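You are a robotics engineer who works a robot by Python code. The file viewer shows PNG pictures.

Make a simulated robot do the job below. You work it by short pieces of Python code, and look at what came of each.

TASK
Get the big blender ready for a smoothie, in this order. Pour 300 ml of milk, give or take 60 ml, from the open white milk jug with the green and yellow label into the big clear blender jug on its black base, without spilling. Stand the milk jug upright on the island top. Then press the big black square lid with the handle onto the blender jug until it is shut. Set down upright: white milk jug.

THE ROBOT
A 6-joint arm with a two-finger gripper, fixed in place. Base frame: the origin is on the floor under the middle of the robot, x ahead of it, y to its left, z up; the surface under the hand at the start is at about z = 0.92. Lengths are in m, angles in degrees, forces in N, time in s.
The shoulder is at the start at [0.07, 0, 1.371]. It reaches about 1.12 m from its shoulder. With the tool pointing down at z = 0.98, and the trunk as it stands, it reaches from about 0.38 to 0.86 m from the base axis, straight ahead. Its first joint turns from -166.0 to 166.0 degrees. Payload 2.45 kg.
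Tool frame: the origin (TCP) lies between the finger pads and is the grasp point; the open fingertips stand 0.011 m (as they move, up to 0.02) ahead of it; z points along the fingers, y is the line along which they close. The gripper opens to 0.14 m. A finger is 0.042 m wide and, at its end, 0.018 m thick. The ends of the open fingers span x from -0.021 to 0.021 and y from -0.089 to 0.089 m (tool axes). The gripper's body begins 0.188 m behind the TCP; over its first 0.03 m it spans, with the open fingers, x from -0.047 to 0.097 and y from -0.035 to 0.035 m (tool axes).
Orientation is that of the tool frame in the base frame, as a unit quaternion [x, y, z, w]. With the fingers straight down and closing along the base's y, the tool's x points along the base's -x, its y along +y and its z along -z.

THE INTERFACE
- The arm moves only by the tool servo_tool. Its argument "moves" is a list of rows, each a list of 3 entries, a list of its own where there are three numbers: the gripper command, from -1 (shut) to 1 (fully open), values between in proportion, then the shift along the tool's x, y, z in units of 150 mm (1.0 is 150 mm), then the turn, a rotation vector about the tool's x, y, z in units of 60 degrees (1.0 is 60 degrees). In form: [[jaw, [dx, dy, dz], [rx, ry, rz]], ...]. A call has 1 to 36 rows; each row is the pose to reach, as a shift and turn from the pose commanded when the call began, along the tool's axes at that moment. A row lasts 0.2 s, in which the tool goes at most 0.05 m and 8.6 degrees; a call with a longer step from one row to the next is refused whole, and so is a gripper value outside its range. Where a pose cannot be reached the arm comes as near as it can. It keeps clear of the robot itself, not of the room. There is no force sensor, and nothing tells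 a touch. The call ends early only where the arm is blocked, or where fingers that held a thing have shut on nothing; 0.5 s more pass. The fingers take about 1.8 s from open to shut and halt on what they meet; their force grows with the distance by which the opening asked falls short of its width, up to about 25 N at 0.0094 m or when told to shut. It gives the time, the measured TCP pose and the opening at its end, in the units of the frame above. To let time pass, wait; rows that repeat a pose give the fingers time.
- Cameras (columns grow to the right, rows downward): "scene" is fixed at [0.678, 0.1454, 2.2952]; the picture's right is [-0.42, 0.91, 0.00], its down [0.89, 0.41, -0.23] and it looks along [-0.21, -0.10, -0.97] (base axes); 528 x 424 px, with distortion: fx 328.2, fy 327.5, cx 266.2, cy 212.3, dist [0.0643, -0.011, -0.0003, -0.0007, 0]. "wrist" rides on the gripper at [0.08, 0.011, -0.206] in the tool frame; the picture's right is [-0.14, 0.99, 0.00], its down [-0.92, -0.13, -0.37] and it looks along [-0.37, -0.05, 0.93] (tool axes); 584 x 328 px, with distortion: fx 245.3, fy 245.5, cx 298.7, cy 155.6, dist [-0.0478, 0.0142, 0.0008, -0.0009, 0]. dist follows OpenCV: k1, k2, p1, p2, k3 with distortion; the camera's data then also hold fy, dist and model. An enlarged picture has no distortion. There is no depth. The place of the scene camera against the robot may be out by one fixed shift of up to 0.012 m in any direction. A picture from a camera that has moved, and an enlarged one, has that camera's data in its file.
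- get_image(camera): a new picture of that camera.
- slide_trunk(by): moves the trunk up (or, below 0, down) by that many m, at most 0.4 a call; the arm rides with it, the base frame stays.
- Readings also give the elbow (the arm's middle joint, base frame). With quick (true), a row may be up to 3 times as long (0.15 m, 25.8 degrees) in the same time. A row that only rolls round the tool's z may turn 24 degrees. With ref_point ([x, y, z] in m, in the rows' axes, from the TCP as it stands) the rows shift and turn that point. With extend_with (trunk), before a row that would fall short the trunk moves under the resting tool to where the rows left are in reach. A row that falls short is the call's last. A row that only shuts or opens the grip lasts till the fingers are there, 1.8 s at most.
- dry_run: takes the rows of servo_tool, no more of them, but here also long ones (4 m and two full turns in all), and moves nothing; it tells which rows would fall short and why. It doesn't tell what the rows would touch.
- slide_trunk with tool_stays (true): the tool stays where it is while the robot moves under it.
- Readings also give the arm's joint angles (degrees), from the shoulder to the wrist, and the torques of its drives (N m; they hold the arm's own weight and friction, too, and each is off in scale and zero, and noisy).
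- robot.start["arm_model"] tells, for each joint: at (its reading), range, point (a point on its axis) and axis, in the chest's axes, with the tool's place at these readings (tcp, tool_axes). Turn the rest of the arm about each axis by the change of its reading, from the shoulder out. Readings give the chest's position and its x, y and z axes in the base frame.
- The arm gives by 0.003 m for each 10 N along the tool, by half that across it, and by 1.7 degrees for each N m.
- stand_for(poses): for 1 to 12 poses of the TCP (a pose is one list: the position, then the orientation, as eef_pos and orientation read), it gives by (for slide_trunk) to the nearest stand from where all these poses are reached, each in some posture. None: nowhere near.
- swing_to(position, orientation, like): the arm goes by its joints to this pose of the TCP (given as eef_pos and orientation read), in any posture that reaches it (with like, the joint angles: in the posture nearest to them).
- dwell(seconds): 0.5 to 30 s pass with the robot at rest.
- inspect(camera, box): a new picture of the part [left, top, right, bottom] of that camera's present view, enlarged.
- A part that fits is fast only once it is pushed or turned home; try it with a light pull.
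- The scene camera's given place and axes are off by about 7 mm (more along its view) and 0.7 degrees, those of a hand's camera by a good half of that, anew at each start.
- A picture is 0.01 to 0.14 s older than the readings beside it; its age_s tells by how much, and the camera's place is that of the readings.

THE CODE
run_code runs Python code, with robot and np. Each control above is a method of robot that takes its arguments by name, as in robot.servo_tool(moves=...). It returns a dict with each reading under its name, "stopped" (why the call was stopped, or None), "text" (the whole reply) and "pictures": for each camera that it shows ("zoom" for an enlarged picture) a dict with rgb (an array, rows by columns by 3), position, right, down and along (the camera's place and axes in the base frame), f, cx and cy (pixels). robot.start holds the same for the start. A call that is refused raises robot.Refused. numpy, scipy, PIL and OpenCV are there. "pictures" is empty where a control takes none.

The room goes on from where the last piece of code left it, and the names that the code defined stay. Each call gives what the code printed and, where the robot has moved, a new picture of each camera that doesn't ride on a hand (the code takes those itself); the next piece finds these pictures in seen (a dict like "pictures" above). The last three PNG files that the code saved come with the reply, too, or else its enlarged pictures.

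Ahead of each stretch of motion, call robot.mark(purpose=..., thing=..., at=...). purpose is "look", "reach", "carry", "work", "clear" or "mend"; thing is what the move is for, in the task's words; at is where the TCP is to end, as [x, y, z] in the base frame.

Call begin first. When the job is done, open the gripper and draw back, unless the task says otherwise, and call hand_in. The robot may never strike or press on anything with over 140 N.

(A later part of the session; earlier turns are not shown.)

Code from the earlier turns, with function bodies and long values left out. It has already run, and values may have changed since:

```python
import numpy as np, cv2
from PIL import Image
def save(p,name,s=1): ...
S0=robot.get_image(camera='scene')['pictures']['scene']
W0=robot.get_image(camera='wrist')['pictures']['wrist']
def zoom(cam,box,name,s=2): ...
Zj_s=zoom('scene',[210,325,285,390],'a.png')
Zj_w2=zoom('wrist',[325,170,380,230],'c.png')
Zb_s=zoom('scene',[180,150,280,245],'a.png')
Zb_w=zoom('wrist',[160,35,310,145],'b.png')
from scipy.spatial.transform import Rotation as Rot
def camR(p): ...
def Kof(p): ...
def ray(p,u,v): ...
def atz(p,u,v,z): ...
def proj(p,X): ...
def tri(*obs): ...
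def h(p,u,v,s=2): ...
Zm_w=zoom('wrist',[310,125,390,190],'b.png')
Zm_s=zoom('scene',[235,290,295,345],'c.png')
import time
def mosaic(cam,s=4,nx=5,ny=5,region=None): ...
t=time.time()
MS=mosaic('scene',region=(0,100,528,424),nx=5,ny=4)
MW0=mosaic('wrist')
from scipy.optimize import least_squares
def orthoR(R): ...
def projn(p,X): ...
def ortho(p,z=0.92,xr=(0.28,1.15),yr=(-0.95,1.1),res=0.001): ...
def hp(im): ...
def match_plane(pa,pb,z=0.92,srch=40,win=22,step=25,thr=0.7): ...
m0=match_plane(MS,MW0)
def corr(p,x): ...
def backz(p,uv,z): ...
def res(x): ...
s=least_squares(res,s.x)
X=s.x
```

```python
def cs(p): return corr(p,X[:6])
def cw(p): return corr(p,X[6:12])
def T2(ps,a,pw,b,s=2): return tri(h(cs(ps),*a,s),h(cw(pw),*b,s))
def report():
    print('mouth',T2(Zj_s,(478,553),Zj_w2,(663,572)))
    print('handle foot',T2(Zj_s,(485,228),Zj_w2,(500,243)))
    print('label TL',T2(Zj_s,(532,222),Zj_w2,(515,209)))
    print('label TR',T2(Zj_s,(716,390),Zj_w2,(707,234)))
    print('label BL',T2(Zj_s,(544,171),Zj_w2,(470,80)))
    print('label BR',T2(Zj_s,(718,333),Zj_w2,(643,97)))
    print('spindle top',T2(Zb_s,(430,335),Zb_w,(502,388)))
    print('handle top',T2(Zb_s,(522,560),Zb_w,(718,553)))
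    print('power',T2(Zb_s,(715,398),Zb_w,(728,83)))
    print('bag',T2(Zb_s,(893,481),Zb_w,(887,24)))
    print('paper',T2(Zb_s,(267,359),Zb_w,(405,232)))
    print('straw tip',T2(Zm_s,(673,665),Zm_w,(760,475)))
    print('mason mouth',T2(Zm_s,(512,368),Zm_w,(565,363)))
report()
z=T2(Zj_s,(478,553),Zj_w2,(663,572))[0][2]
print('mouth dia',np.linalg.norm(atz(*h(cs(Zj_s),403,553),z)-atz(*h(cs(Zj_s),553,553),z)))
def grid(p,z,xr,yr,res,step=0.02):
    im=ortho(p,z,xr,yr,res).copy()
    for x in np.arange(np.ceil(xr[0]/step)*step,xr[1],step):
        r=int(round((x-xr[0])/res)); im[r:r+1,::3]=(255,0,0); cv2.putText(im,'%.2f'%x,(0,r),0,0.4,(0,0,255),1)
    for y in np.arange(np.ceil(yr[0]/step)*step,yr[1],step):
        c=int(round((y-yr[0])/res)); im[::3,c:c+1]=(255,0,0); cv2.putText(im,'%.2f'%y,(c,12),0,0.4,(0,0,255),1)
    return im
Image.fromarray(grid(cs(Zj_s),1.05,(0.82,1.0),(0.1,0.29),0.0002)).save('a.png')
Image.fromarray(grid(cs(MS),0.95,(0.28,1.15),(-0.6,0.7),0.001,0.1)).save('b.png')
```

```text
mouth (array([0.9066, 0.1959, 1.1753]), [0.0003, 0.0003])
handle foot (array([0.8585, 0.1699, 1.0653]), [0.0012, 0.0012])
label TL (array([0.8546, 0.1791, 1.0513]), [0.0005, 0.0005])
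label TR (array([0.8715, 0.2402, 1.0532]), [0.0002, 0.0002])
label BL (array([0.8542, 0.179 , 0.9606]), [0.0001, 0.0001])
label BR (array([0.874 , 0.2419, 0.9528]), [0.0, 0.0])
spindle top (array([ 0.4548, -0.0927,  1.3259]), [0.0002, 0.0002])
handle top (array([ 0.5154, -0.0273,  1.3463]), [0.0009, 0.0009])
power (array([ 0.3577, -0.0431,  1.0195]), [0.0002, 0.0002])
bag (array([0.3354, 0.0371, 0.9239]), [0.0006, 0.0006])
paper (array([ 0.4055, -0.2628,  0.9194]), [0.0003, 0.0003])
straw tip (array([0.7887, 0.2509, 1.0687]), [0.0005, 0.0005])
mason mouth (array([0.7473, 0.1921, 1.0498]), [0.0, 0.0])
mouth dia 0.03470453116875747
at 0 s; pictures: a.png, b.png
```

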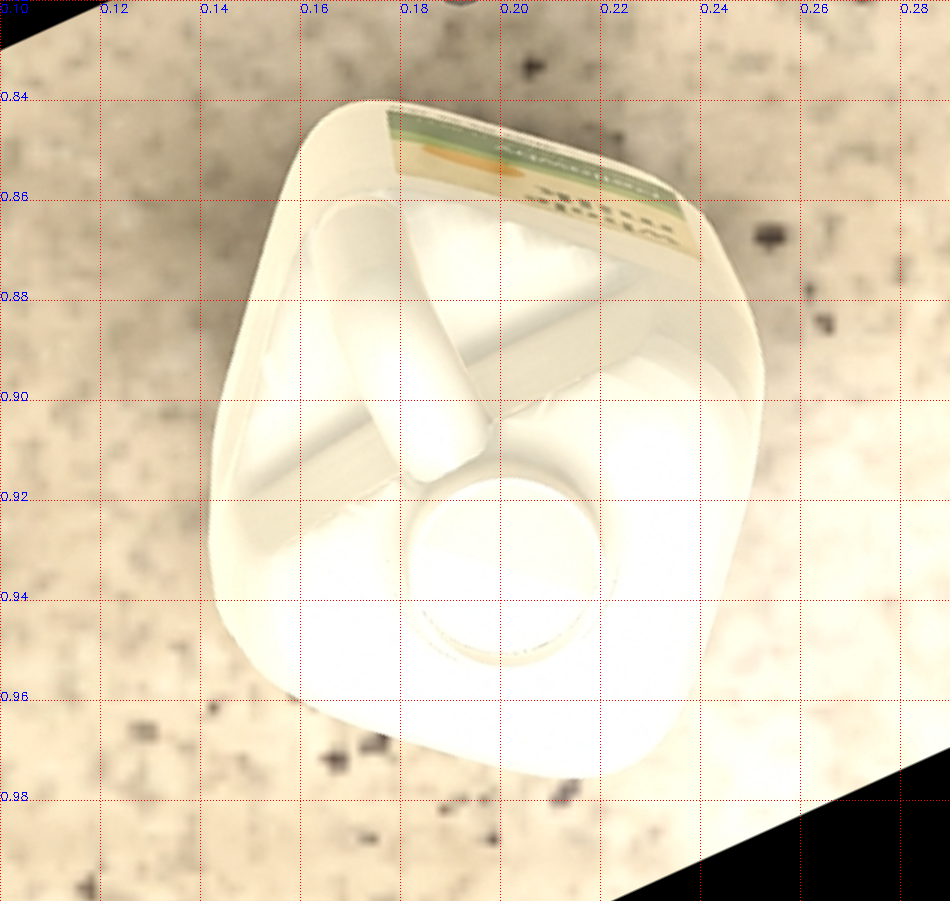

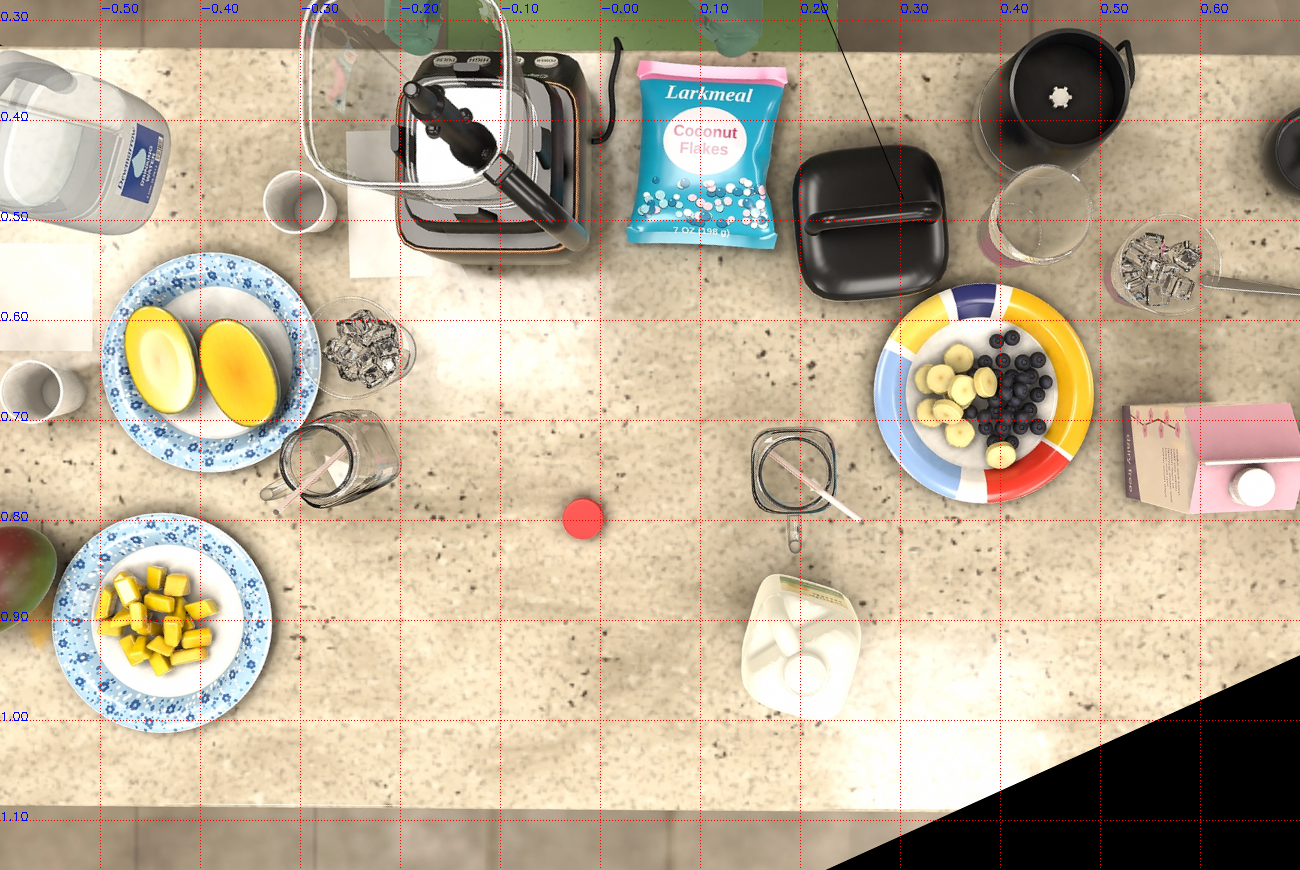

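```python
print('mason handle',T2(Zm_s,(387,648),Zm_w,(557,483)))
print('mason handle root',T2(Zm_s,(437,525),Zm_w,(557,425)))
Zb_w2=zoom('wrist',[195,90,285,145],'a.png')
Zf=zoom('wrist',[350,105,440,190],'b.png')
ims=[]
for z in (1.335,):
    ims=[grid(cs(Zb_s),z,(0.36,0.56),(-0.19,0.01),0.0003),grid(cw(Zb_w),z,(0.36,0.56),(-0.19,0.01),0.0003)]
Image.fromarray(np.hstack(ims)).save('c.png')
```

```text
mason handle (array([0.8201, 0.1942, 0.996 ]), [0.0008, 0.0008])
mason handle root (array([0.7886, 0.193 , 1.0124]), [0.001, 0.001])
a.png (327, 584, 3) 1440.4 639.8 389.2
b.png (327, 584, 3) 928.8 -78.1 195.2
at 0 s; pictures: a.png, b.png, c.png
```

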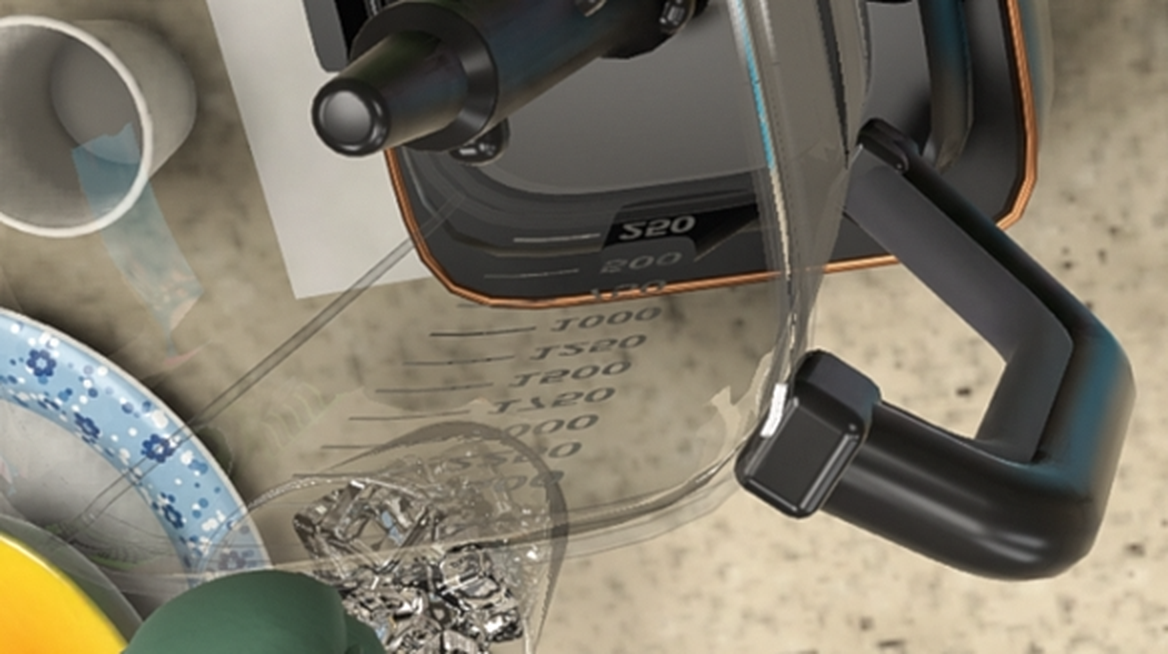

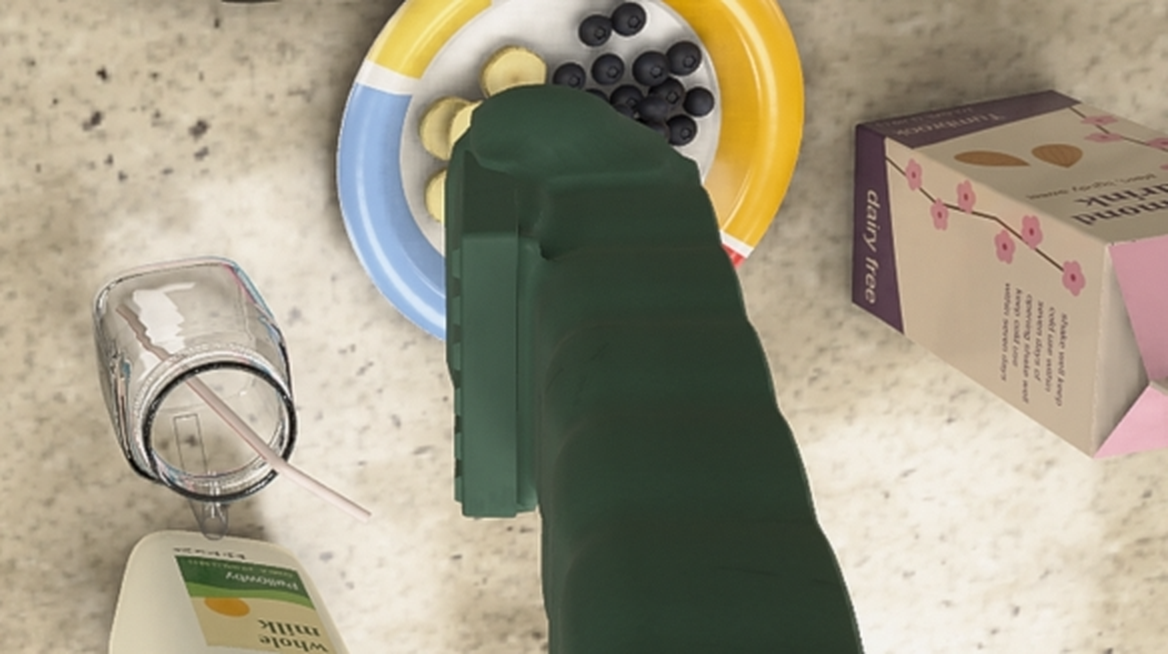

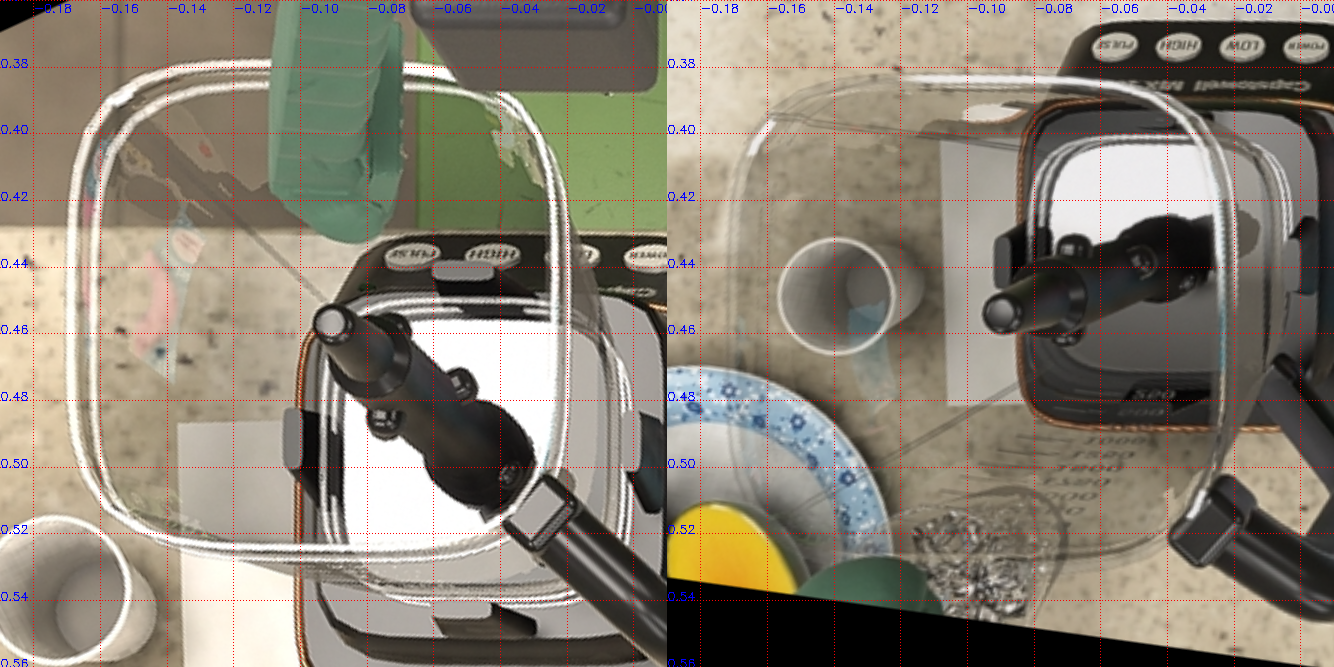

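```python
AM=robot.start['arm_model']; q0=np.array(AM['at']); RNG=np.array(AM['range'])
PT=np.array(AM['point']); AX=np.array(AM['axis'])
def fk(q,chest):
    R=np.eye(3);t=np.zeros(3);pts=[]
    for i in range(7):
        pts.append(R@PT[i]+t+chest)
        if i==2: continue
        Ri=Rot.from_rotvec(AX[i]/np.linalg.norm(AX[i])*np.radians(q[i]-q0[i])).as_matrix()
        t=R@(PT[i]-Ri@PT[i])+t; R=R@Ri
    return R@np.array(AM['tcp'])+t+chest,R@np.array(AM['tool_axes']).T,np.array(pts)
CH=np.array(robot.start['chest position'])
def ik(p,R,seed,chest=None):
    chest=CH if chest is None else chest
    idx=[0,1,3,4,5,6]
    def f(v):
        q=np.zeros(7);q[idx]=v;a,b,_=fk(q,chest)
        return np.r_[(a-p)*100,Rot.from_matrix(b@R.T).as_rotvec()*30,(v-np.array(seed)[idx])*1e-4]
    s=least_squares(f,np.array(seed,float)[idx],method='lm');q=np.zeros(7);q[idx]=s.x
    return q,np.linalg.norm(s.fun[:6])/100
def Rz(a): return Rot.from_euler('z',a,degrees=True).as_matrix()
def Rtool(yaw,phi):
    c,s=np.cos(np.radians(phi)),np.sin(np.radians(phi))
    z=np.array([c,0,-s]);y=np.array([0,1,0]);x=np.cross(y,z);return Rz(yaw)@np.c_[x,y,z]
def quat(R): return Rot.from_matrix(R).as_quat().tolist()
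JC=np.array([0.9066,0.196,1.04])
for phi in (15,20,25,30):
  for dz in (0,-0.1):
    R=Rtool(75,phi)
    print(phi,dz,ik(JC,R,[5,90,0,50,-110,-80,90],CH+[0,0,dz]),ik(JC,R,[5,90,0,50,70,80,-90],CH+[0,0,dz]))
# pour pose: heading = azimuth the mouth points to; beta = lowest direction measured from a toward left
BC=np.array([0.455,-0.093,1.345])
def pourpose(lip,head,tilt,beta,phi,hm=0.135):
    Rj=Rz(head)@Rot.from_euler('y',tilt,degrees=True).as_matrix()  # jug frame: x = pour side, z = axis
    Rt=Rj@Rtool(-beta,phi); p=lip-Rj@np.array([0.0175,0,hm]); return p,Rt,Rj
for head in (180,200,160):
 for beta in (90,70):
  seed=[30,60,0,100,-110,-80,-90]
  for tilt in (0,45,70,90,110):
    p,R,Rj=pourpose(np.array([0.50,-0.093,1.39]) if tilt>50 else np.array([0.6,-0.093,1.42]),head,tilt,beta,20)
    seed,e=ik(p,R,seed); print(head,beta,tilt,p,seed.round(0),round(e,4),fk(seed,CH)[2][5])
```

```text
15 0 (array([   7.7288,  100.5822,    0.    ,   15.4796, -100.5732,  -77.0845,
         66.0925]), np.float64(1.5066014084539635e-07)) (array([   7.7333,  100.5999,    0.    ,   15.4466,   79.4219,   77.0884,
       -113.888 ]), np.float64(1.5238813768875877e-07))
15 -0.1 (array([  7.7288,  81.5763,   0.    ,  40.4762, -99.1624, -76.0574,
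        60.0244]), np.float64(1.3986974484975689e-08)) (array([   7.7333,   81.5788,    0.    ,   40.4753,   80.8361,   76.0579,
       -119.9731]), np.float64(1.3985627457566277e-08))
20 0 (array([   7.1056,   93.2609,    0.    ,   26.8883, -103.9368,  -73.5386,
         63.2662]), np.float64(1.4326524419574972e-08)) (array([   7.1103,   93.2656,    0.    ,   26.8818,   76.0608,   73.54  ,
       -116.7282]), np.float64(1.4350426118363414e-08))
20 -0.1 (array([   7.1056,   78.6907,    0.    ,   42.4336, -103.6548,  -73.3061,
         62.2781]), np.float64(1.4478870670456404e-08)) (array([   7.1103,   78.6932,    0.    ,   42.4321,   76.3434,   73.3068,
       -117.719 ]), np.float64(1.4477204662254788e-08))
25 0 (array([   6.3152,   89.0966,    0.    ,   31.7665, -108.0876,  -70.4725,
         64.1991]), np.float64(6.746802014494604e-09)) (array([   6.32  ,   89.1003,    0.    ,   31.7614,   71.9097,   70.4739,
       -115.7961]), np.float64(6.747391342166198e-09))
25 -0.1 (array([   6.3152,   76.2528,    0.    ,   43.5435, -108.4437,  -70.8068,
         65.273 ]), np.float64(1.4044387882221979e-08)) (array([   6.32  ,   76.2552,    0.    ,   43.5412,   71.5543,   70.8077,
       -114.7238]), np.float64(1.4041985390676538e-08))
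30 0 (array([   5.3658,   85.9454,    0.    ,   34.6218, -112.6826,  -67.7244,
         66.538 ]), np.float64(6.2195957324846406e-09)) (array([   5.3707,   85.9489,    0.    ,   34.6166,   67.3145,   67.726 ,
       -113.4572]), np.float64(6.2138324584905745e-09))
30 -0.1 (array([   5.3658,   74.2507,    0.    ,   43.8767, -113.5801,  -68.6829,
         68.9545]), np.float64(1.279925222680908e-08)) (array([   5.3707,   74.2533,    0.    ,   43.8733,   66.4176,   68.6842,
       -111.0418]), np.float64(1.2795896951281096e-08))
180 90 0 [ 0.6175 -0.093   1.285 ] [  36.   51.    0.   77. -129. -103.   41.] 0.0 [ 0.6175 -0.3937  1.3944]
180 90 45 [ 0.7078 -0.093   1.3369] [  35.   51.    0.   74. -113.  -98.    4.] 0.0 [ 0.6305 -0.3937  1.4143]
180 90 70 [ 0.6328 -0.093   1.3603] [  41.   43.    0.   94. -111. -100.  -31.] 0.0 [ 0.5301 -0.3937  1.3977]
180 90 90 [ 0.635  -0.093   1.4075] [  41.   42.    0.   94. -105. -104.  -48.] 0.0 [ 0.5256 -0.3937  1.4075]
180 90 110 [ 0.6209 -0.093   1.4526] [  41.   40.    0.   95. -102. -110.  -65.] 0.0 [ 0.5181 -0.3937  1.4152]
180 70 0 [ 0.6175 -0.093   1.285 ] [  30.   63.    0.   53. -136. -120.   42.] 0.0 [ 0.7204 -0.3756  1.3944]
180 70 45 [ 0.7078 -0.093   1.3369] [  31.   55.    0.   55. -128. -105.    9.] 0.0 [ 0.7032 -0.3756  1.487 ]
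180 70 70 [ 0.6328 -0.093   1.3603] [  37.   37.    0.   87. -124.  -94.  -27.] 0.0 [ 0.5653 -0.3756  1.4944]
180 70 90 [ 0.635  -0.093   1.4075] [  39.   32.    0.   93. -116.  -93.  -47.] 0.0 [ 0.5256 -0.3756  1.5104]
180 70 110 [ 0.6209 -0.093   1.4526] [  42.   28.    0.  100. -108.  -96.  -67.] 0.0 [ 0.4829 -0.3756  1.5119]
200 90 0 [ 0.6164 -0.087   1.285 ] [  30.   62.    0.   54. -136. -119.   42.] 0.0 [ 0.7193 -0.3696  1.3944]
200 90 45 [ 0.7013 -0.0561  1.3369] [  29.   62.    0.   51. -119. -114.    9.] 0.0 [ 0.7315 -0.3652  1.4143]
200 90 70 [ 0.6248 -0.0476  1.3603] [  33.   50.    0.   78. -118. -111.  -27.] 0.0 [ 0.6311 -0.3653  1.3977]
200 90 90 [ 0.6269 -0.0468  1.4075] [  33.   49.    0.   79. -112. -116.  -43.] 0.0 [ 0.6269 -0.3668  1.4075]
200 90 110 [ 0.6136 -0.0517  1.4526] [  34.   48.    0.   80. -108. -121.  -60.] 0.0 [ 0.6198 -0.3694  1.4152]
200 70 0 [ 0.6164 -0.087   1.285 ] [  23.   83.    0.   11. -134. -144.   50.] 0.0016 [ 0.8078 -0.3172  1.3948]
200 70 45 [ 0.7013 -0.0561  1.3369] [  24.   81.    0.    2. -121. -131.   25.] 0.0 [ 0.7937 -0.3232  1.487 ]
200 70 70 [ 0.6248 -0.0476  1.3603] [  30.  104.    0.  -51.  -91. -133.   42.] 0.0 [ 0.658  -0.3362  1.4944]
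200 70 90 [ 0.6269 -0.0468  1.4075] [  32.  105.    0.  -56.  -84. -126.   31.] 0.0 [ 0.6207 -0.3498  1.5104]
200 70 110 [ 0.6136 -0.0517  1.4526] [  36.  107.    0.  -62.  -76. -118.   20.] 0.0 [ 0.5806 -0.3644  1.5119]
160 90 0 [ 0.6164 -0.099   1.285 ] [  41.   41.    0.   98. -118.  -88.   38.] 0.0 [ 0.5136 -0.3816  1.3944]
160 90 45 [ 0.7013 -0.1299  1.3369] [  40.   41.    0.   95. -104.  -84.   -2.] 0.0 [ 0.5258 -0.386   1.4143]
160 90 70 [ 0.6248 -0.1384  1.3603] [  47.   35.    0.  110. -101.  -89.  -36.] 0.0 [ 0.4254 -0.3859  1.3977]
160 90 90 [ 0.6269 -0.1392  1.4075] [ 48.  34.   0. 111. -96. -94. -54.] 0.0 [ 0.4212 -0.3844  1.4075]
160 90 110 [ 0.6136 -0.1343  1.4526] [  48.   32.    0.  112.  -93. -101.  -73.] 0.0 [ 0.4141 -0.3818  1.4152]
160 70 0 [ 0.6164 -0.099   1.285 ] [  36.   51.    0.   77. -129. -103.   41.] 0.0 [ 0.6165 -0.3997  1.3944]
160 70 45 [ 0.7013 -0.1299  1.3369] [  37.   43.    0.   78. -122.  -88.    7.] 0.0 [ 0.6004 -0.3938  1.487 ]
160 70 70 [ 0.6248 -0.1384  1.3603] [  44.   29.    0.  103. -115.  -81.  -28.] 0.0 [ 0.4647 -0.3809  1.4944]
160 70 90 [ 0.6269 -0.1392  1.4075] [  46.   23.    0.  109. -107.  -81.  -49.] 0.0 [ 0.4274 -0.3673  1.5104]
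160 70 110 [ 0.6136 -0.1343  1.4526] [ 48.  19.   0. 116. -99. -84. -70.] 0.0 [ 0.3873 -0.3527  1.5119]
at 0 s; pictures: none, as the robot has not moved
```

```python
def sq(hw,n=4.5,N=64):
    t=np.linspace(0,2*np.pi,N,endpoint=False);c,s=np.cos(t),np.sin(t);r=hw/(abs(c)**n+abs(s)**n)**(1/n);return np.c_[r*c,r*s]
def ring(hw,z,n=4.5,c=(0,0),yaw=0): 
    P=np.c_[sq(hw,n),np.full(64,z)]@Rz(yaw).T; P[:,:2]+=c; return P
Rs=Rot.from_quat(robot.start['orientation']).as_matrix(); ps=np.array(robot.start['eef_pos'])
CAMt=Rs.T@(cw(W0)['position']-ps); CAMR=Rs.T@camR(cw(W0))
def wcam(p,R,s=1):
    Rc=R@CAMR; return dict(position=p+R@CAMt,right=Rc[:,0],down=Rc[:,1],along=Rc[:,2],f=245.3*s*.98,cx=298.7*s,cy=155.6*s)
def poly(im,c,P,col,fill=False,th=1):
    uv,d=projn(c,P)
    if (d<0.01).any(): return
    uv=uv.round().astype(np.int32)
    if fill: cv2.fillConvexPoly(im,cv2.convexHull(uv),col)
    else: cv2.polylines(im,[uv],True,col,th,cv2.LINE_AA)
JR=[ring(.05,-.12),ring(.05,.06),ring(.04,.09,3),ring(.02,.115,2),ring(.0175,.135,2)]
def preview(c,size,p,R,Rj,beta):
    im=np.full((size[1],size[0],3),60,np.uint8)
    poly(im,c,np.r_[ring(.053,1.10,c=BC[:2]),ring(.055,1.13,c=BC[:2])],(255,255,255),True)
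    poly(im,c,ring(.055,1.13,c=BC[:2]),(255,0,0));poly(im,c,ring(.074,1.345,c=BC[:2]),(0,255,255))
    poly(im,c,np.vstack(JR[:4])@Rz(-beta).T@Rj.T+p,(200,200,120),True);poly(im,c,JR[4]@Rj.T+p,(255,255,0))
    for sg in (1,-1):
        F=np.array([[x,sg*y,z] for x in(-.021,.021) for y,z in[(.05,.015),(.07,.015),(.082,-.04),(.062,-.16),(.035,-.16)]])
        poly(im,c,F@R.T+p,(0,120,60),True)
    return im
rows=[]
for head,beta,phi in [(180,90,15),(170,75,15),(160,60,15),(160,45,15),(160,70,10),(160,70,20)]:
    r=[]
    for tilt in (80,100):
        lip=BC+np.r_[-0.04*np.cos(np.radians(head)),-0.04*np.sin(np.radians(head)),0.04]
        p,R,Rj=pourpose(lip,head,tilt,beta,phi)
        im=preview(wcam(p,R),(584,328),p,R,Rj,beta); cv2.putText(im,str((head,beta,phi,tilt)),(5,20),0,.6,(255,255,255)); r.append(im)
    c=cs(MS);c=dict(c,cx=c['cx']-820,cy=c['cy']-700); r.append(preview(c,(328,328),p,R,Rj,beta))
    r=[np.pad(i,((0,3),(0,3),(0,0))) for i in r]
    rows.append(np.hstack(r))
Image.fromarray(np.vstack(rows[:3])).save('a.png');Image.fromarray(np.vstack(rows[3:])).save('b.png')
```

```text
at 0 s; pictures: a.png, b.png
```

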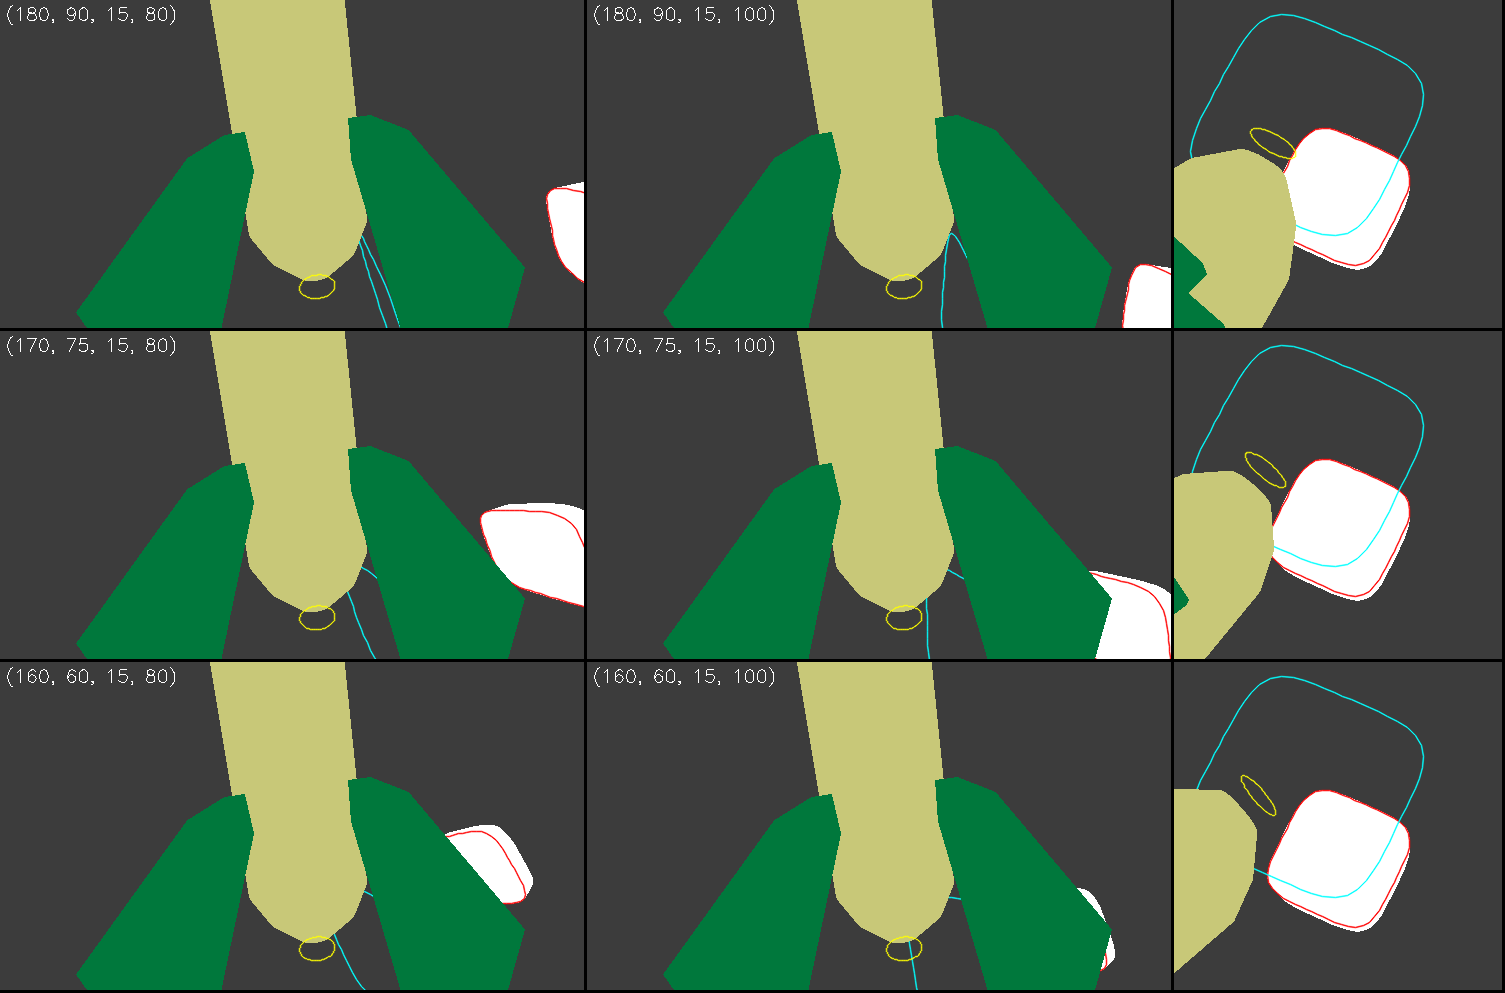

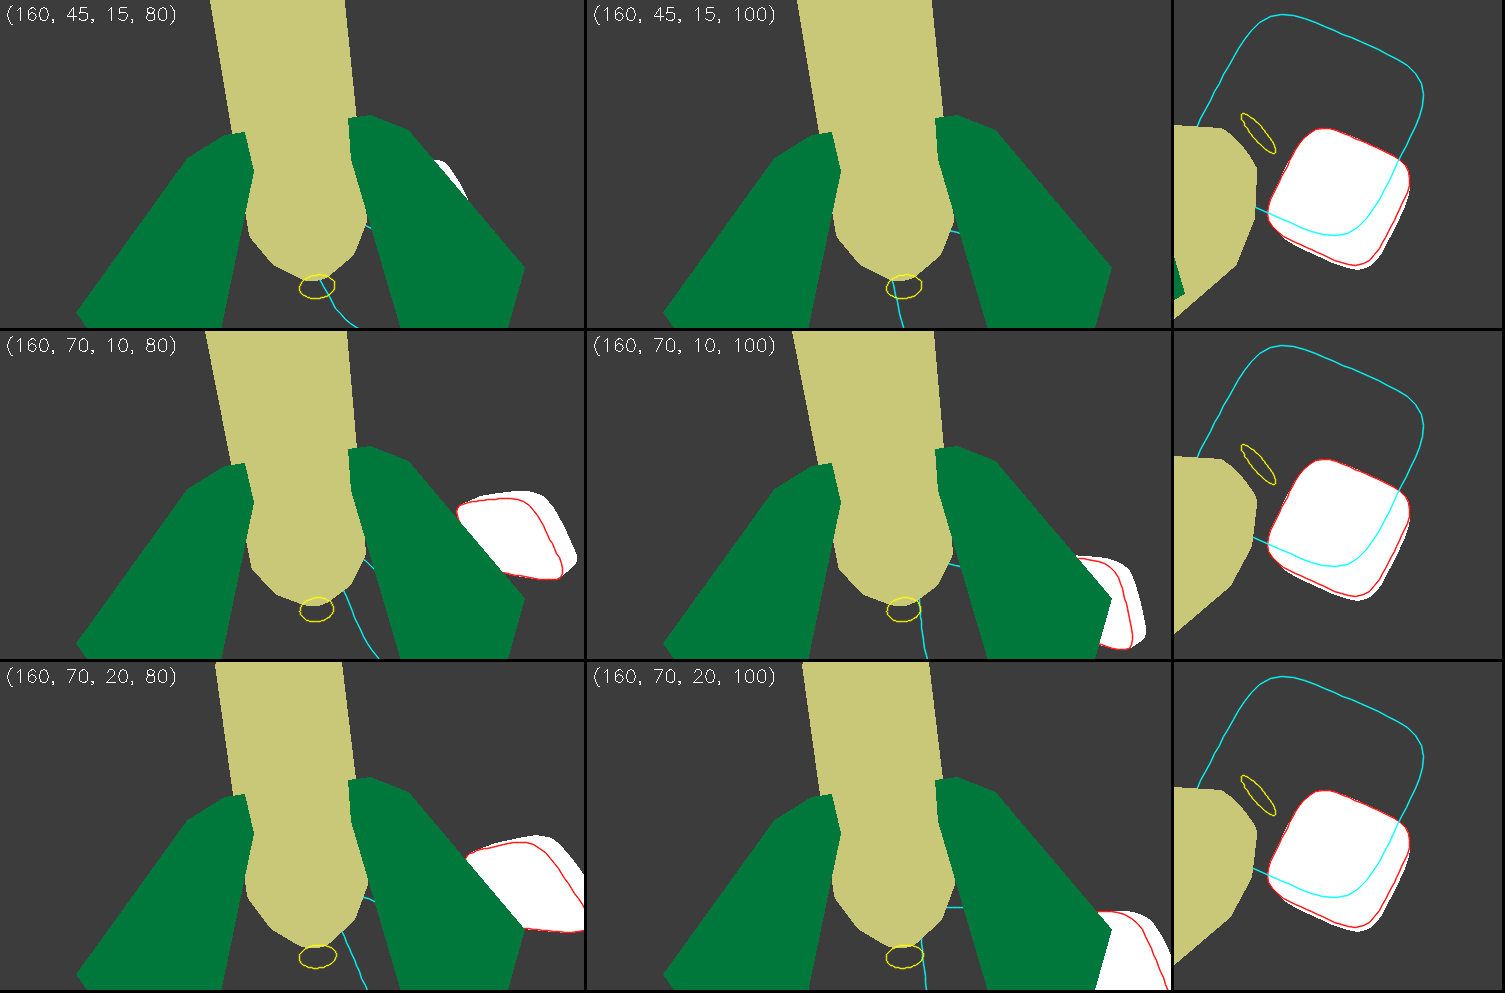

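```python
OBS={ # vertical cylinders: x,y,r,ztop
'blender':(0.455,-0.093,0.092,1.35),'bl_handle':(0.545,0.0,0.035,1.345),'mason':(0.7473,0.1921,0.037,1.052),'mason_body':(0.7473,0.1921,0.048,1.025),
'mason_h':(0.81,0.194,0.018,1.02),'straw':(0.7887,0.2509,0.005,1.073),'straw2':(0.778,0.235,0.006,1.067),'mason2':(0.74,-0.25,0.06,1.08),'ice':(0.63,-0.22,0.05,1.05),
'bullet':(0.41,0.43,0.07,1.12),'cup':(0.51,0.41,0.05,1.08),'carton':(0.73,0.57,0.07,1.18),'water':(0.44,-0.51,0.1,1.2)}
def hand_pts(gap=0.14):
    P=[]
    for z in np.linspace(-0.19,0.015,12):
        yi=np.interp(z,[-0.19,-0.04,0.015],[0.035,gap/2,gap/2]); th=np.interp(z,[-0.19,-0.03,0.015],[0.03,0.028,0.019])
        P+=[[x,s*y,z,0] for x in(-.021,.021) for y in (yi,yi+th) for s in(1,-1)]
    P+=[[x,y,z,0] for x in np.linspace(-.047,.097,12) for y in np.linspace(-.035,.035,5) for z in(-.188,-.23)]
    P+=[[0,0,-0.25,0.07],[0,0,-0.32,0.08]]
    return np.array(P)
def clearance(q,chest=None,gap=0.14,extra=None,skip=()):
    p,R,pts=fk(q,CH if chest is None else chest)
    H=hand_pts(gap); 
    if extra is not None: H=np.r_[H,extra]
    W=np.c_[H[:,:3]@R.T+p,H[:,3]]
    for a,b in((1,3),(3,5)): W=np.r_[W,[np.r_[pts[a]+(pts[b]-pts[a])*t,0.08] for t in np.linspace(0,1,12)]]
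    out={}
    for k,(x,y,r,zt) in OBS.items():
        if k in skip: continue
        dh=np.hypot(W[:,0]-x,W[:,1]-y)-r; dv=W[:,2]-zt
        d=np.where((dh<0)&(dv<0),np.maximum(dh,dv),np.hypot(dh.clip(0),dv.clip(0)))-W[:,3]; out[k]=round(float(d.min()),3)
    return sorted(out.items(),key=lambda t:t[1])[:3]
PHI=28
Rg=Rtool(-15,PHI); A=Rz(-15)[:,0]; Pg=JC+0.005*A
qg,e=ik(Pg,Rg,[-25,65,0,85,55,-45,-50]); print(qg,e,clearance(qg),clearance(qg,gap=.1))
Pp=Pg-0.13*Rg[:,2]+[0,0,0.05]; qp,e=ik(Pp,Rg,qg); print(Pp,qp,e,clearance(qp))
for t in np.linspace(0,1,11):
    q=q0+(qp-q0)*t; print(fk(q,CH)[0],clearance(q))
print(robot.stand_for(poses=[list(Pp)+quat(Rg),list(Pg)+quat(Rg)])['text'])
```

```text
[-25.1875  66.6373   0.      82.5706  59.2347 -41.5343 -29.8784] 7.435804896937303e-09 [('mason', 0.012), ('mason_body', 0.019), ('straw', 0.024)] [('mason', 0.012), ('straw', 0.018), ('mason_body', 0.019)]
[0.8006 0.2244 1.151 ] [-32.9824  47.4124   0.     105.1074  64.8648 -46.4342 -28.2346] 6.889502649183167e-09 [('straw', 0.071), ('mason', 0.075), ('straw2', 0.088)]
[0.4779 0.0594 1.6003] [('blender', 0.225), ('bl_handle', 0.241), ('bullet', 0.46)]
[0.5554 0.129  1.55  ] [('bl_handle', 0.177), ('blender', 0.186), ('bullet', 0.457)]
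[0.621  0.2005 1.5046] [('bl_handle', 0.159), ('blender', 0.21), ('carton', 0.405)]
[0.6772 0.2657 1.4629] [('bl_handle', 0.203), ('blender', 0.216), ('carton', 0.335)]
[0.726  0.3178 1.4224] [('blender', 0.212), ('bl_handle', 0.236), ('carton', 0.273)]
[0.7682 0.3519 1.3799] [('blender', 0.206), ('carton', 0.22), ('bl_handle', 0.228)]
[0.8023 0.3651 1.3333] [('carton', 0.174), ('blender', 0.2), ('bl_handle', 0.206)]
[0.8254 0.3566 1.2829] [('carton', 0.135), ('straw', 0.161), ('straw2', 0.173)]
[0.8343 0.3276 1.2317] [('straw', 0.116), ('carton', 0.122), ('straw2', 0.126)]
[0.8263 0.2816 1.1854] [('straw', 0.086), ('straw2', 0.09), ('mason', 0.099)]
[0.8006 0.2244 1.151 ] [('straw', 0.071), ('mason', 0.075), ('straw2', 0.088)]
by: -0.1
at 0 s; pictures: scene
```

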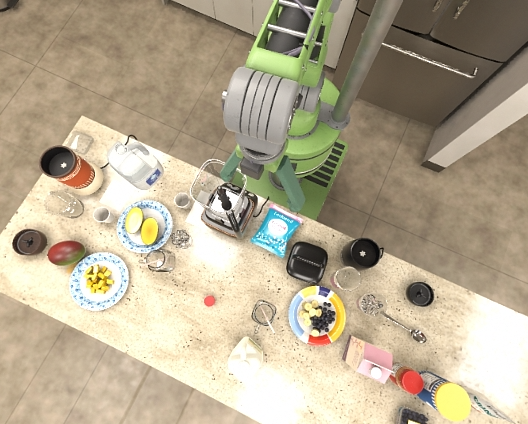

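```python
CMD=[ps.copy(),Rs.copy()]
def rows_of(poses,jaw,base=None):
    p0,R0=CMD if base is None else base
    jaws=np.broadcast_to(jaw,len(poses))
    return [[float(j),(R0.T@(p-p0)/0.15).tolist(),(np.degrees(Rot.from_matrix(R0.T@R).as_rotvec())/60).tolist()] for (p,R),j in zip(poses,jaws)]
print(robot.dry_run(moves=rows_of([(Pp,Rg),(Pg,Rg)],1))['text'])
for P in (Pp,Pg): print(robot.stand_for(poses=[list(P)+quat(Rg)])['text'])
path=[fk(q0+(qp-q0)*t,CH)[:2] for t in np.linspace(0,1,21)[1:]]
print(robot.dry_run(moves=rows_of(path+[(Pg,Rg)],1))['text'])
for phi in (20,25,30,35,40,45): print(phi,robot.stand_for(poses=[list(Pg)+quat(Rtool(-15,phi))])['text'])
```

```text
every row is in reach
by: 0.0
by: -0.1
every row is in reach
20 by: -0.1
25 by: -0.1
30 by: -0.1
35 by: -0.1
40 by: -0.1
45 by: -0.1
at 0 s; pictures: scene
```

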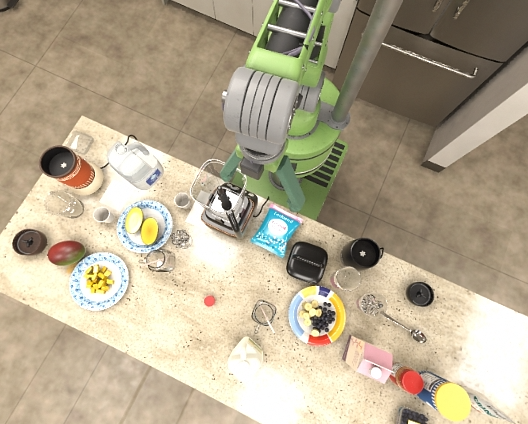

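```python
from scipy.interpolate import CubicSpline, PchipInterpolator
BETA=60;HEAD=150
def Rjug(head,tilt): return Rz(head)@Rot.from_euler('y',tilt,degrees=True).as_matrix()
RJT=Rtool(-BETA,PHI)
def ease(n,a=0.25,b=None):
    b=a if b is None else b
    t=(np.arange(n)+.5)/n; v=np.minimum(1,np.minimum(t/max(a,1e-6),(1-t)/max(b,1e-6))); v=np.sin(v*np.pi/2); s=np.cumsum(v); return s/s[-1]
def carry_path(keys,n,a=.2,b=.25):
    K=np.array(keys,float); sp=PchipInterpolator(K[:,0],K[:,1:]); V=sp(K[0,0]+ease(n,a,b)*(K[-1,0]-K[0,0]))
    return [(v[:3],Rjug(v[3],v[4])@RJT) for v in V]
def show(path,seed,every=2,**kw):
    prev=None
    for i,(p,R) in enumerate(path):
        q,e=ik(p,R,seed); dq=abs(q-seed).max(); seed=q
        st=(0,0) if prev is None else (round(np.linalg.norm(p-prev[0]),3),round(np.degrees(Rot.from_matrix(R@prev[1].T).magnitude()),1)); prev=(p,R)
        if i%every==0 or i==len(path)-1: print(i,p.round(3),q.round(0),'dq',round(dq,1),*st,clearance(q,**kw)[:2])
    return seed
pe=pourpose(BC+[0.04,-0.01,0.11],HEAD,45,BETA,PHI)[0]; print(pe)
keys=[[0,*(Pg+[0,0,.04]),45,0],[.17,0.915,0.185,1.19,50,0],[.42,0.91,0.10,1.27,76,0],[.72,0.78,-0.03,1.335,118,8],[1,*pe,HEAD,45]]
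cp=carry_path(keys,36); qe=show(cp,qg,gap=.1)
pp=[pourpose(BC+[0.035,-0.005,z],HEAD,t,BETA,PHI)[:2] for t,z in[(55,.095),(70,.07),(80,.06),(90,.05),(100,.04),(110,.035)]]
show(pp,qe,1,gap=.1)
print(robot.dry_run(moves=rows_of(path[1::2]+[(Pg,Rg)]+cp[1::2]+pp,1))['text'])
```

```text
[ 0.5884 -0.1569  1.3719]
0 [0.912 0.195 1.083] [-25.  62.   0.  85.  62. -40. -33.] dq 4.9 0 0 [('mason', 0.038), ('straw', 0.052)]
2 [0.913 0.194 1.104] [-25.  59.   0.  86.  63. -40. -35.] dq 1.4 0.013 0.2 [('mason', 0.057), ('straw', 0.07)]
4 [0.914 0.192 1.14 ] [-24.  55.   0.  88.  63. -38. -37.] dq 2.2 0.019 0.8 [('mason', 0.092), ('straw2', 0.099)]
6 [0.915 0.187 1.178] [-23.  51.   0.  91.  60. -35. -38.] dq 2.3 0.019 1.4 [('bl_handle', 0.108), ('mason', 0.129)]
8 [0.915 0.178 1.207] [-21.  47.   0.  94.  54. -31. -36.] dq 4.3 0.015 2.1 [('bl_handle', 0.097), ('blender', 0.141)]
10 [0.914 0.158 1.23 ] [-16.  42.   0.  98.  37. -26. -26.] dq 10.1 0.016 3.4 [('bl_handle', 0.066), ('blender', 0.116)]
12 [0.912 0.131 1.25 ] [-10.  39.   0. 101.   7. -22.  -5.] dq 16.2 0.017 4.1 [('bl_handle', 0.031), ('blender', 0.084)]
14 [0.91  0.103 1.268] [ -3.  37.   0. 101. -29. -22.  21.] dq 17.9 0.016 4.1 [('bl_handle', 0.016), ('blender', 0.06)]
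16 [0.901 0.077 1.285] [  3.  36.   0. 100. -59. -27.  42.] dq 14.2 0.017 4.4 [('bl_handle', 0.033), ('blender', 0.054)]
18 [0.876 0.049 1.3  ] [ 10.  35.   0.  98. -81. -37.  53.] dq 9.8 0.021 4.9 [('blender', 0.059), ('bl_handle', 0.07)]
20 [0.842 0.019 1.315] [ 16.  34.   0.  96. -96. -47.  57.] dq 6.8 0.024 5.0 [('blender', 0.078), ('bl_handle', 0.104)]
22 [ 0.804 -0.011  1.328] [  22.   34.    0.   93. -106.  -58.   57.] dq 5.1 0.025 4.9 [('blender', 0.099), ('bl_handle', 0.108)]
24 [ 0.767 -0.04   1.339] [  26.   34.    0.   90. -114.  -67.   54.] dq 4.2 0.024 4.5 [('blender', 0.099), ('bl_handle', 0.102)]
26 [ 0.727 -0.07   1.349] [  30.   33.    0.   89. -121.  -73.   47.] dq 3.9 0.026 5.2 [('blender', 0.08), ('bl_handle', 0.081)]
28 [ 0.683 -0.099  1.358] [  33.   30.    0.   91. -125.  -76.   36.] dq 5.8 0.027 5.8 [('blender', 0.051), ('bl_handle', 0.064)]
30 [ 0.642 -0.126  1.365] [  37.   26.    0.   95. -128.  -77.   23.] dq 6.3 0.024 5.4 [('blender', 0.018), ('bl_handle', 0.068)]
32 [ 0.609 -0.145  1.369] [  41.   23.    0.   98. -130.  -78.   12.] dq 5.1 0.017 3.9 [('blender', 0.002), ('bl_handle', 0.089)]
34 [ 0.591 -0.156  1.372] [  43.   21.    0.  100. -130.  -78.    6.] dq 2.4 0.008 1.8 [('blender', -0.003), ('bl_handle', 0.101)]
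35 [ 0.588 -0.157  1.372] [  43.   21.    0.  100. -130.  -78.    5.] dq 0.8 0.003 0.6 [('blender', -0.004), ('bl_handle', 0.103)]
0 [ 0.594 -0.158  1.377] [  44.   17.    0.  106. -126.  -72.   -5.] dq 10.4 0 0 [('blender', 0.008), ('bl_handle', 0.108)]
1 [ 0.605 -0.164  1.385] [  45.   14.    0.  113. -117.  -66.  -23.] dq 18.0 0.015 15.0 [('blender', 0.03), ('bl_handle', 0.122)]
2 [ 0.608 -0.166  1.399] [  46.   11.    0.  118. -110.  -63.  -36.] dq 12.9 0.014 10.0 [('blender', 0.04), ('bl_handle', 0.13)]
3 [ 0.607 -0.166  1.412] [  47.    8.    0.  123. -102.  -62.  -50.] dq 14.0 0.014 10.0 [('blender', 0.048), ('bl_handle', 0.137)]
4 [ 0.603 -0.163  1.426] [ 48.   7.   0. 128. -94. -63. -65.] dq 14.8 0.014 10.0 [('blender', 0.053), ('bl_handle', 0.142)]
5 [ 0.595 -0.158  1.443] [ 49.   5.   0. 133. -86. -67. -79.] dq 14.1 0.019 10.0 [('blender', 0.059), ('bl_handle', 0.146)]
every row is in reach
at 0 s; pictures: scene
```

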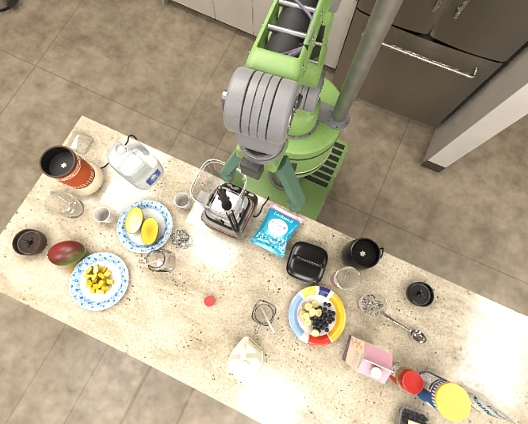

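```python
LOG=[]
def st(r):
    LOG.append({k:v for k,v in r.items() if k!='pictures'})
    global CH; CH=np.array(r['chest position'])
    print(r['stopped'],'t',r['time'],'p',r['eef_pos'],'gap',r['finger_gap'],'\n q',r['joint angles'],'\n tau',r['joint torques'],'chest',CH,
          '\n err',(np.array(r['eef_pos'])-CMD[0]).round(4),np.degrees((Rot.from_quat(r['orientation'])*Rot.from_matrix(CMD[1]).inv()).as_rotvec()).round(2))
robot.mark(purpose='reach',thing='white milk jug',at=Pg.tolist())
r=robot.swing_to(position=Pp.tolist(),orientation=quat(Rg),like=qp.tolist()); CMD[:]=[Pp.copy(),Rg.copy()]; st(r)
MW1=mosaic('wrist'); save(MW1,'a.png',0.7)
```

```text
None t 4.6 p [0.7994, 0.2241, 1.1507] gap 0.1398 
 q [-33.0, 47.3, 0.0, 105.4, 64.5, -46.4, -27.9] 
 tau [0.94, -30.16, -0.46, -7.13, -0.21, -1.32, -0.05] chest [0.0395 0.0005 1.3713] 
 err [-0.0012 -0.0003 -0.0003] [ 0.16 -0.05  0.22]
at 5 s; pictures: scene, a.png
```

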